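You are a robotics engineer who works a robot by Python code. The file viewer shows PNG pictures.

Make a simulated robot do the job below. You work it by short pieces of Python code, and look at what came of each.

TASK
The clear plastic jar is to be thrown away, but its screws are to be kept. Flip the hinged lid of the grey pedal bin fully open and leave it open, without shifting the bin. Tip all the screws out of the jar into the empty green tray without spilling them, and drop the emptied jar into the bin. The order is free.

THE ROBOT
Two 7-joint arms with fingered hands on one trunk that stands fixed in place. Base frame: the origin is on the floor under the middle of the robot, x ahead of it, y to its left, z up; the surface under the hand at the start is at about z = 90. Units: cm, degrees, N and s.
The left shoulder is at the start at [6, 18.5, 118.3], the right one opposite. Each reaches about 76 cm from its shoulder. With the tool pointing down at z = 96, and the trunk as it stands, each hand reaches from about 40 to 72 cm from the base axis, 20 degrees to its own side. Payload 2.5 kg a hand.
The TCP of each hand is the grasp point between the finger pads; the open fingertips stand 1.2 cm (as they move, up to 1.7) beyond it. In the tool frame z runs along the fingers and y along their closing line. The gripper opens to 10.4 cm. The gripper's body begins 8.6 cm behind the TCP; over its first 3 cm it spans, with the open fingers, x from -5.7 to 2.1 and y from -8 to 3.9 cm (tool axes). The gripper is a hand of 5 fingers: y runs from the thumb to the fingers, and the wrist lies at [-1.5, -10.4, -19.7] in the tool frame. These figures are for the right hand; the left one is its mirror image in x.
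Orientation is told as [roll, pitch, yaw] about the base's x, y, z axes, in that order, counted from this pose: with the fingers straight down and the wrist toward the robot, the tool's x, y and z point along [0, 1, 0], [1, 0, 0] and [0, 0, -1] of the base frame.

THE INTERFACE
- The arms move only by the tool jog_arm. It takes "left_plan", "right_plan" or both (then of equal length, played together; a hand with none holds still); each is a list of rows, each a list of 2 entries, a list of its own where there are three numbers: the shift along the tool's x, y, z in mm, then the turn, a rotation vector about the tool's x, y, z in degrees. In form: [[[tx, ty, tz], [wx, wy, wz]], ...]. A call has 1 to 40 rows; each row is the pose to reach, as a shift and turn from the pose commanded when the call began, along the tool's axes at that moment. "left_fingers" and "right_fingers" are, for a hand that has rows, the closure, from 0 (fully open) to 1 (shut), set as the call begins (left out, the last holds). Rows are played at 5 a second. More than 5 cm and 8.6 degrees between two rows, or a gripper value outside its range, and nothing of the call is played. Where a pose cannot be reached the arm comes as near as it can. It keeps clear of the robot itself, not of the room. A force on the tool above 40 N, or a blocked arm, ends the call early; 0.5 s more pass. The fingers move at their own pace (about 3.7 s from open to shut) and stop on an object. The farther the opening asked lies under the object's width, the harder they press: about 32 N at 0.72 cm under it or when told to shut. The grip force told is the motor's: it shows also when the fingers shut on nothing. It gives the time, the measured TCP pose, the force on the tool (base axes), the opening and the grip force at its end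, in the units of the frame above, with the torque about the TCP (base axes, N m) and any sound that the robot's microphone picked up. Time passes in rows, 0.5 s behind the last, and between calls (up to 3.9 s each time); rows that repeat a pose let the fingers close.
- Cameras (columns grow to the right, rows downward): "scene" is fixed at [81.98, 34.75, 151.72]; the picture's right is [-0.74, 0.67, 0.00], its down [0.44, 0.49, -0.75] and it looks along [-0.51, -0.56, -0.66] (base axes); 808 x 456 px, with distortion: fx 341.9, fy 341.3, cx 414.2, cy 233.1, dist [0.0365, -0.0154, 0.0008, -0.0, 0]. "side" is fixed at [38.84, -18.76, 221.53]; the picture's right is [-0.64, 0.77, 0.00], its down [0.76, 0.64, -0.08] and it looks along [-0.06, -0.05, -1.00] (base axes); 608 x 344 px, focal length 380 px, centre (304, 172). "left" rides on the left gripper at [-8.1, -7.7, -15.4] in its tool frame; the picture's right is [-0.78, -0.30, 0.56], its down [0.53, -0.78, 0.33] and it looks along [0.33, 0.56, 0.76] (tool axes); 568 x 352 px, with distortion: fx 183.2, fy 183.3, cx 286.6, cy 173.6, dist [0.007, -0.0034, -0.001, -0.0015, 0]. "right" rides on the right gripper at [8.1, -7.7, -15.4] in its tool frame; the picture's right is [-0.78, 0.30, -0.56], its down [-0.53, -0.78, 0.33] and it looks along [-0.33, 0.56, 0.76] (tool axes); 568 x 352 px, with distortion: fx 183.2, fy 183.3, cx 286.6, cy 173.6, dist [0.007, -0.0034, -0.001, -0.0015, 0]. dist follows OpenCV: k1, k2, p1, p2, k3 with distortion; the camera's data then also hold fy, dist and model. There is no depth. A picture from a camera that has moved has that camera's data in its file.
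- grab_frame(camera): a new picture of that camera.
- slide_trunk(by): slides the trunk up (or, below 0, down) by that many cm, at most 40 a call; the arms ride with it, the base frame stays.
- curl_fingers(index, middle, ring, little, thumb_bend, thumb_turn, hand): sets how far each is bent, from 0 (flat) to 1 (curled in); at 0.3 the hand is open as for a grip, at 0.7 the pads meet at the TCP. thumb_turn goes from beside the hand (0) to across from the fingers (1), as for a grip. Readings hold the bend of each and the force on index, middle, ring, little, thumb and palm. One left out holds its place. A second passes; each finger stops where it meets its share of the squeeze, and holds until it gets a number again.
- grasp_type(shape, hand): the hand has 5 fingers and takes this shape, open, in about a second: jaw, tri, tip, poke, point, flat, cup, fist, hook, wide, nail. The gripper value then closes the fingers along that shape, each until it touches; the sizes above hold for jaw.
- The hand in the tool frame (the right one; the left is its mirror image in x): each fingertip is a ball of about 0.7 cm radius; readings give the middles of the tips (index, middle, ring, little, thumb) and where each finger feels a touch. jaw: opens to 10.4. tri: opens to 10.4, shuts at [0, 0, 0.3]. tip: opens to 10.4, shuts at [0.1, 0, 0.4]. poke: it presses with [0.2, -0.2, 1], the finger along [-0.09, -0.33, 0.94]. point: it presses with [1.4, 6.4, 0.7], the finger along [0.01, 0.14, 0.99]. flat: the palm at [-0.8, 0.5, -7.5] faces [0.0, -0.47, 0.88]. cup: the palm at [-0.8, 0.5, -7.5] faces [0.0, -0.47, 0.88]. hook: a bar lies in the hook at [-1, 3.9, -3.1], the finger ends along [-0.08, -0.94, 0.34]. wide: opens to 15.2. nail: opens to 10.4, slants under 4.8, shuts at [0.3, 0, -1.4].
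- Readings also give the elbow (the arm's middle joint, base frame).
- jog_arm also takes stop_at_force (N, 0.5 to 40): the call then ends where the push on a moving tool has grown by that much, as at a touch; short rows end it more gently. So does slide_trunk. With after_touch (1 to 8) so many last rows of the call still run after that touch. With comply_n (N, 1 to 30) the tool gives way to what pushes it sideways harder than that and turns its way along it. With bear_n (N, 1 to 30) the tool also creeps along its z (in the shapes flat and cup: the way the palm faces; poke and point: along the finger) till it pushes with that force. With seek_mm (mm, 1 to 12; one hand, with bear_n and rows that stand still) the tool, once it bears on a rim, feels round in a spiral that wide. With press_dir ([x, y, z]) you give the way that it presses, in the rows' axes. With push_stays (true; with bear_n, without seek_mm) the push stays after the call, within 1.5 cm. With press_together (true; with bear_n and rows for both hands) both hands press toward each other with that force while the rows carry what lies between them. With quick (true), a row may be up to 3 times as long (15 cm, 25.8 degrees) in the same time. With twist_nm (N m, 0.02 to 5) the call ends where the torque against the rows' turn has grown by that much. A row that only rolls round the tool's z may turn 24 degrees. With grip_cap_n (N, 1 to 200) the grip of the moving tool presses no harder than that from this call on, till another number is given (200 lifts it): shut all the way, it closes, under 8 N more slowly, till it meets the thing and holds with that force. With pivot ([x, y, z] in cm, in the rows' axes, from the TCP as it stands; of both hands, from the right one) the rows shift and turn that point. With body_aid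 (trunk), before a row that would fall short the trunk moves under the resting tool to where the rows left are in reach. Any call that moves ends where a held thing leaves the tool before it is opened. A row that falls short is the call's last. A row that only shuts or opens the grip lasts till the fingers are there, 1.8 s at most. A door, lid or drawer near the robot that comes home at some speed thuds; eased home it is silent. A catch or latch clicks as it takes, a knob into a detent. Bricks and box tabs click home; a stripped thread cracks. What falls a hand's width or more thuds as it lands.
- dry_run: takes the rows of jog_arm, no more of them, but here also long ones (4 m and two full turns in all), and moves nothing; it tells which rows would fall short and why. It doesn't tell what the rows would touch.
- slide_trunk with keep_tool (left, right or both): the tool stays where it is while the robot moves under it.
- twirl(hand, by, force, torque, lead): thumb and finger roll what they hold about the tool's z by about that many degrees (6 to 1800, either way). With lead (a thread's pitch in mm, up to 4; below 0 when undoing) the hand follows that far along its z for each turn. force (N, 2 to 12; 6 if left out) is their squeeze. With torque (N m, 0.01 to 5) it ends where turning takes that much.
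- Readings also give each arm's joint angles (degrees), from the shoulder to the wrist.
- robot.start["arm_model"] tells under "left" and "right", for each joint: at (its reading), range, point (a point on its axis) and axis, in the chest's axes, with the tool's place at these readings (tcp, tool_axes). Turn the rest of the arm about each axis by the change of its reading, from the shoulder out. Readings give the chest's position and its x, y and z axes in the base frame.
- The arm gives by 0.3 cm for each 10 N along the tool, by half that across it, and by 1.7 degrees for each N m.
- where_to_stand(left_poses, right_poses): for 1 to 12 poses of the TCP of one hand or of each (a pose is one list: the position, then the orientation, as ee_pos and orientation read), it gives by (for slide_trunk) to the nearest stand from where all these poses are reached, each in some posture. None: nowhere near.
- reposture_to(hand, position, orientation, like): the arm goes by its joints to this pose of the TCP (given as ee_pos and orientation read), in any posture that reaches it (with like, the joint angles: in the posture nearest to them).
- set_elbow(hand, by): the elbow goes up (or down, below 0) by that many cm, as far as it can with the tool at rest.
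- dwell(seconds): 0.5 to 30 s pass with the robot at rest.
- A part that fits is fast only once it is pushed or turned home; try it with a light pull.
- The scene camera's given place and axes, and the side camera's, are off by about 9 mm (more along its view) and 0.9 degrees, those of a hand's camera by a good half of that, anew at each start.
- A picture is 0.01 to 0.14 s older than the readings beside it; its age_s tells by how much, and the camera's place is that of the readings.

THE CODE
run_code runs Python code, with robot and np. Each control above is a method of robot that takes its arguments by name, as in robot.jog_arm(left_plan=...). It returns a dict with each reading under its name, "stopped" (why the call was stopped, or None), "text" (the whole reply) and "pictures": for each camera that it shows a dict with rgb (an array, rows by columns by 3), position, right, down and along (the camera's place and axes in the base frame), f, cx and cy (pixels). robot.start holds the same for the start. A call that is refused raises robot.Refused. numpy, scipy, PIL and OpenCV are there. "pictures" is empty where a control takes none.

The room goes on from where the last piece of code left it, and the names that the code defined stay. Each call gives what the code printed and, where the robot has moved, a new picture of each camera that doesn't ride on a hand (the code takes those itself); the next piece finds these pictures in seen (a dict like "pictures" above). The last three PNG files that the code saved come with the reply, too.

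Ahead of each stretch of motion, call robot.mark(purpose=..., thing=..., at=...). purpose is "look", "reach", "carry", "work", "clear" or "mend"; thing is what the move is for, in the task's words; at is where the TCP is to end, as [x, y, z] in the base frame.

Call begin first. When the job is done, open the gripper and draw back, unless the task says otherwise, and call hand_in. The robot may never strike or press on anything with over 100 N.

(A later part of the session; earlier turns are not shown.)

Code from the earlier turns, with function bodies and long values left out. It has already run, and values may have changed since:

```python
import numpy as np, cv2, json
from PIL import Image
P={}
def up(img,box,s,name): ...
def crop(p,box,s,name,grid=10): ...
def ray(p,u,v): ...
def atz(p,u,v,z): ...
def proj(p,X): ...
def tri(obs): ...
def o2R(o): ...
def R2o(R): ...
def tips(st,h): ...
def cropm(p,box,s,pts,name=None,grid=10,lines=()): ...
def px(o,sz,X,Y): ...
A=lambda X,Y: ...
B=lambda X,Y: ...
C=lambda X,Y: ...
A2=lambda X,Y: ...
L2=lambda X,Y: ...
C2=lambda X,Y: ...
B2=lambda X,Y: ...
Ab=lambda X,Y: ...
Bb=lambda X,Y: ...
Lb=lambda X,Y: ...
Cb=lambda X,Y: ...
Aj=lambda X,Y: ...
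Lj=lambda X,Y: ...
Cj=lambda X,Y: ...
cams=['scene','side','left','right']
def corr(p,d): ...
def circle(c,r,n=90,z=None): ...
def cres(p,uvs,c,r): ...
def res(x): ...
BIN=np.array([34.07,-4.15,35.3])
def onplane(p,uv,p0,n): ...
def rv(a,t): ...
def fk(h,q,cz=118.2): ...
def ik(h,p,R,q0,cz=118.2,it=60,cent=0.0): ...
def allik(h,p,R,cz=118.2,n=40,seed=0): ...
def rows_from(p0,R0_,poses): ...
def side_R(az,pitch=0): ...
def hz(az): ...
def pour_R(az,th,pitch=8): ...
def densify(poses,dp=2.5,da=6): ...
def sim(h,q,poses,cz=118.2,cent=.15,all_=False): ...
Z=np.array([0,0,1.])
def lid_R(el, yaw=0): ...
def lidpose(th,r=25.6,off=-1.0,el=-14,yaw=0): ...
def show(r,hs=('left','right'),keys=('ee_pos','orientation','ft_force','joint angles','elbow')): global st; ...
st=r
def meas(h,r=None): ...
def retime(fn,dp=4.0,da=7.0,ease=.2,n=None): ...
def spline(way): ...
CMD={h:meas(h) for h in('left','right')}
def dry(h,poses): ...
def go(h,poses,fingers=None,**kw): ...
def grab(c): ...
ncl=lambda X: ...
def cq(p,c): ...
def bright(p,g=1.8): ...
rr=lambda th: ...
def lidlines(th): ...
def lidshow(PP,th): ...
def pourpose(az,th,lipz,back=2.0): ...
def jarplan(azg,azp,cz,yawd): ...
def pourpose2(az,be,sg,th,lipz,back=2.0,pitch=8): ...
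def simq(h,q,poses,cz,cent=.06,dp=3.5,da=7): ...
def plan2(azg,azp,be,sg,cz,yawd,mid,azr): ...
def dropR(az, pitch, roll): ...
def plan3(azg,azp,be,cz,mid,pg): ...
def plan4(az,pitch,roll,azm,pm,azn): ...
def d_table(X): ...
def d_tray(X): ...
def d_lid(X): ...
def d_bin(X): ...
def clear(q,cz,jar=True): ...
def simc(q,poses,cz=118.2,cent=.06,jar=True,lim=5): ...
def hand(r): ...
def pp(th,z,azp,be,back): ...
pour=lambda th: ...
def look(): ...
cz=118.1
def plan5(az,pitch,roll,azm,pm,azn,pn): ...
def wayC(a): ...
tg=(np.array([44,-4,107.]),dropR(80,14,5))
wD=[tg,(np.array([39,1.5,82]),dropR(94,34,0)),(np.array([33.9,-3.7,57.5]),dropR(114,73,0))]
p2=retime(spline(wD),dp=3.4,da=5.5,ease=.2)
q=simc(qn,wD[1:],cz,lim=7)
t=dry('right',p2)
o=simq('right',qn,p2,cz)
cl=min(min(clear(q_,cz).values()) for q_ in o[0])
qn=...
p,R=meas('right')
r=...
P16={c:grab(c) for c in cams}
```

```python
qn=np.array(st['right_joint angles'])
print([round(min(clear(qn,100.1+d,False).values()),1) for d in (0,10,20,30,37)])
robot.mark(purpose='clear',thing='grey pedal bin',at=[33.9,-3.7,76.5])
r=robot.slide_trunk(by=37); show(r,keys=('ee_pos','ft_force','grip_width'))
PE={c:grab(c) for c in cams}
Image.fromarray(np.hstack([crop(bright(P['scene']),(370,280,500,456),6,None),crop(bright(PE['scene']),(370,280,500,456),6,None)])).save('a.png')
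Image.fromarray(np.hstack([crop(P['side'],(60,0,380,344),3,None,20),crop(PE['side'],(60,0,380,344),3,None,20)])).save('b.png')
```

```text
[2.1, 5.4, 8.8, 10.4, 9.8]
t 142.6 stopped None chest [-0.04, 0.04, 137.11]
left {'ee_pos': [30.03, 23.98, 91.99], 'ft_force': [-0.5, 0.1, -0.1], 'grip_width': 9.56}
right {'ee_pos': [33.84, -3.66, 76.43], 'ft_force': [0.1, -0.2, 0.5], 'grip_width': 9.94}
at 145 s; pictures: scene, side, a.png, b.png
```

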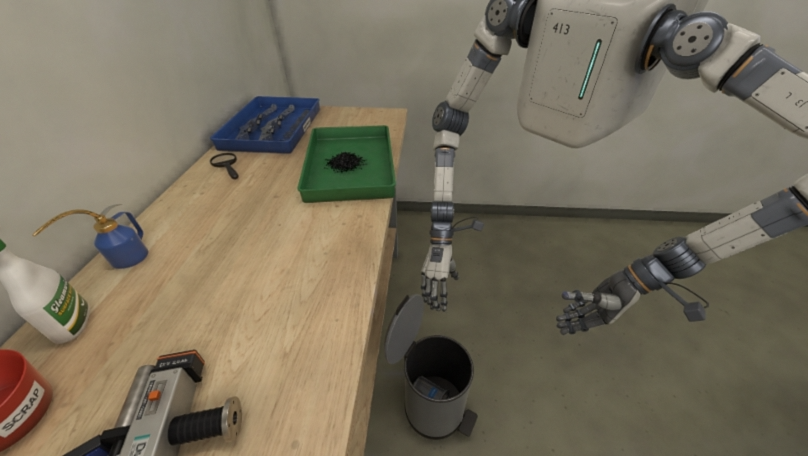

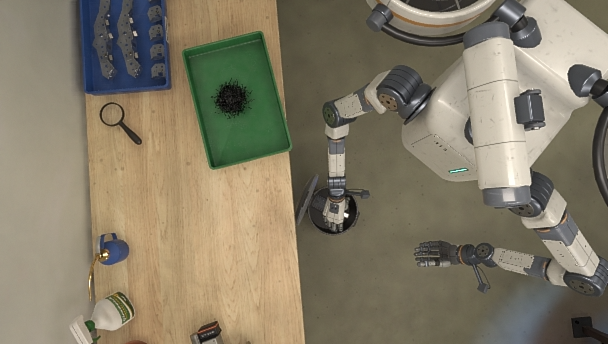

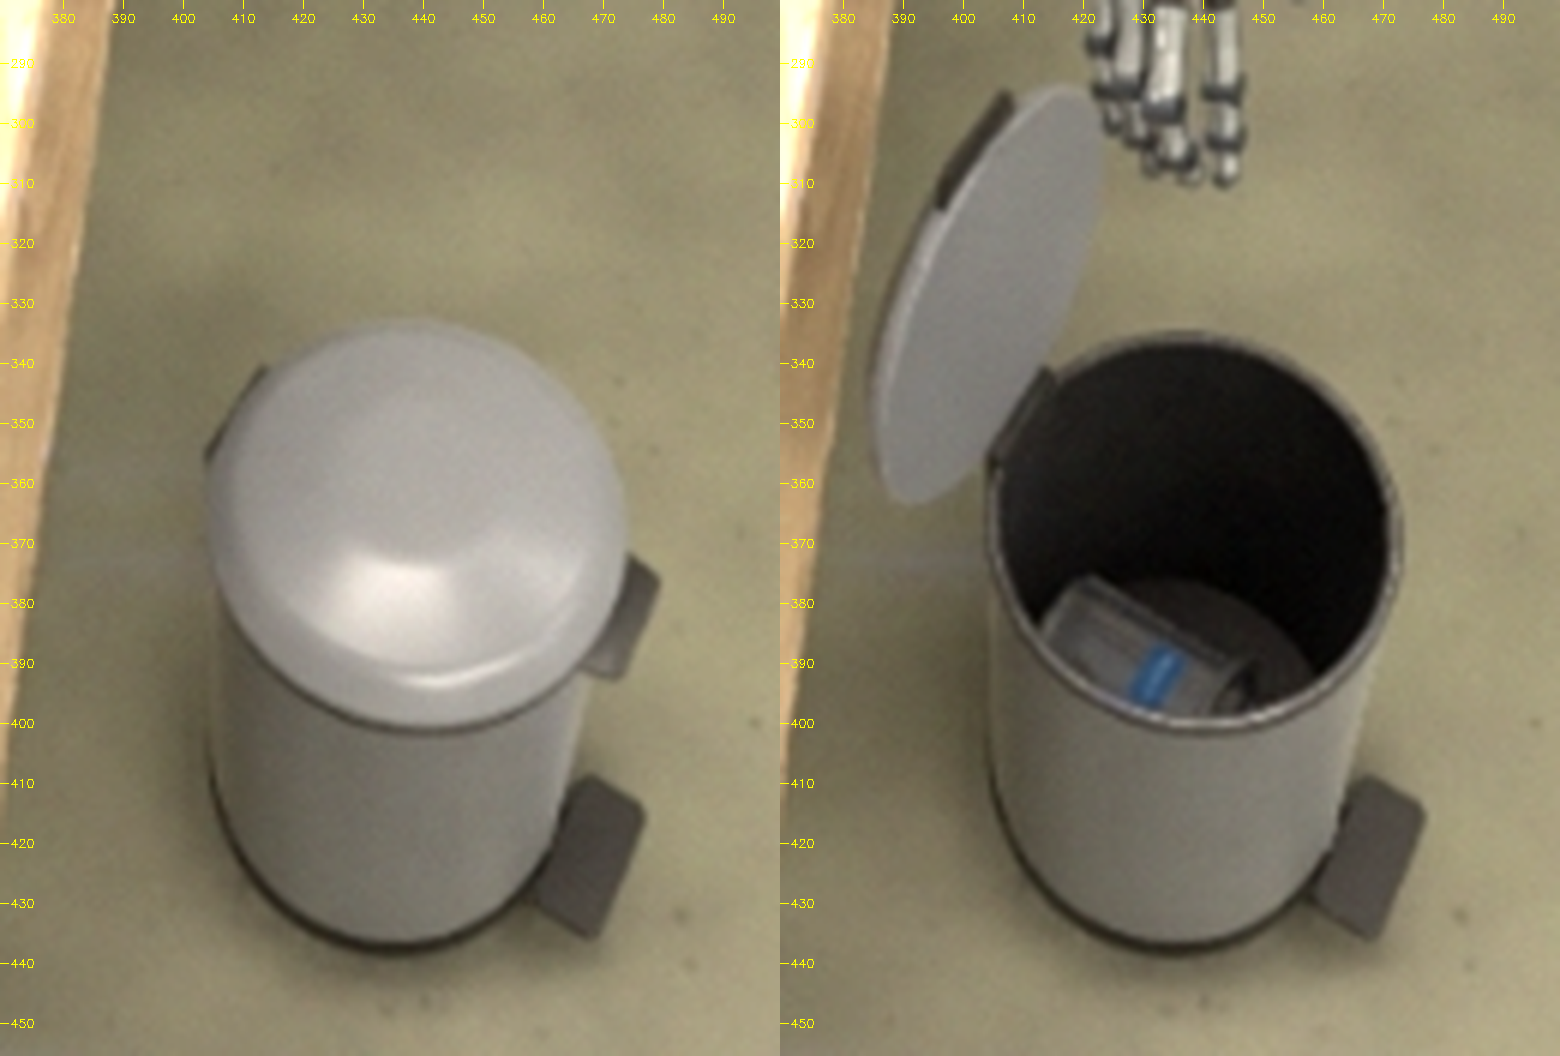

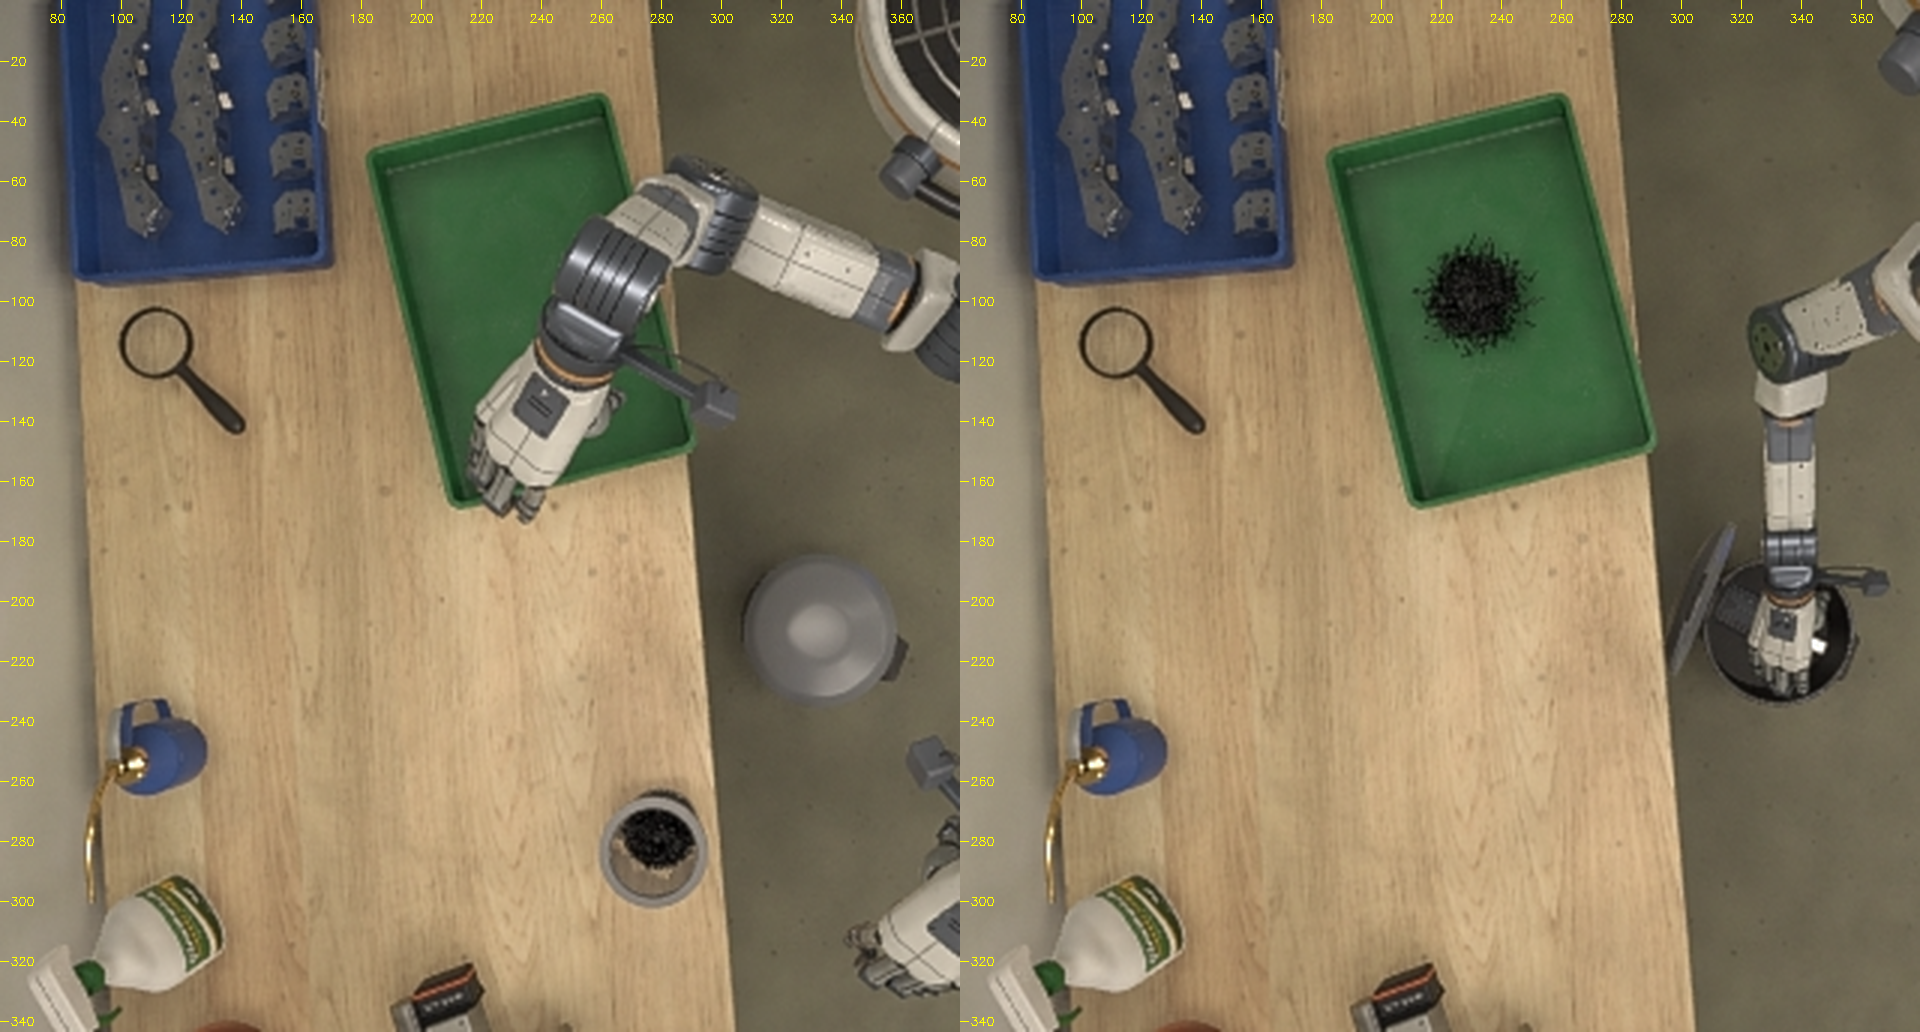

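Request:
hand_in()

```text
Handed in.
```

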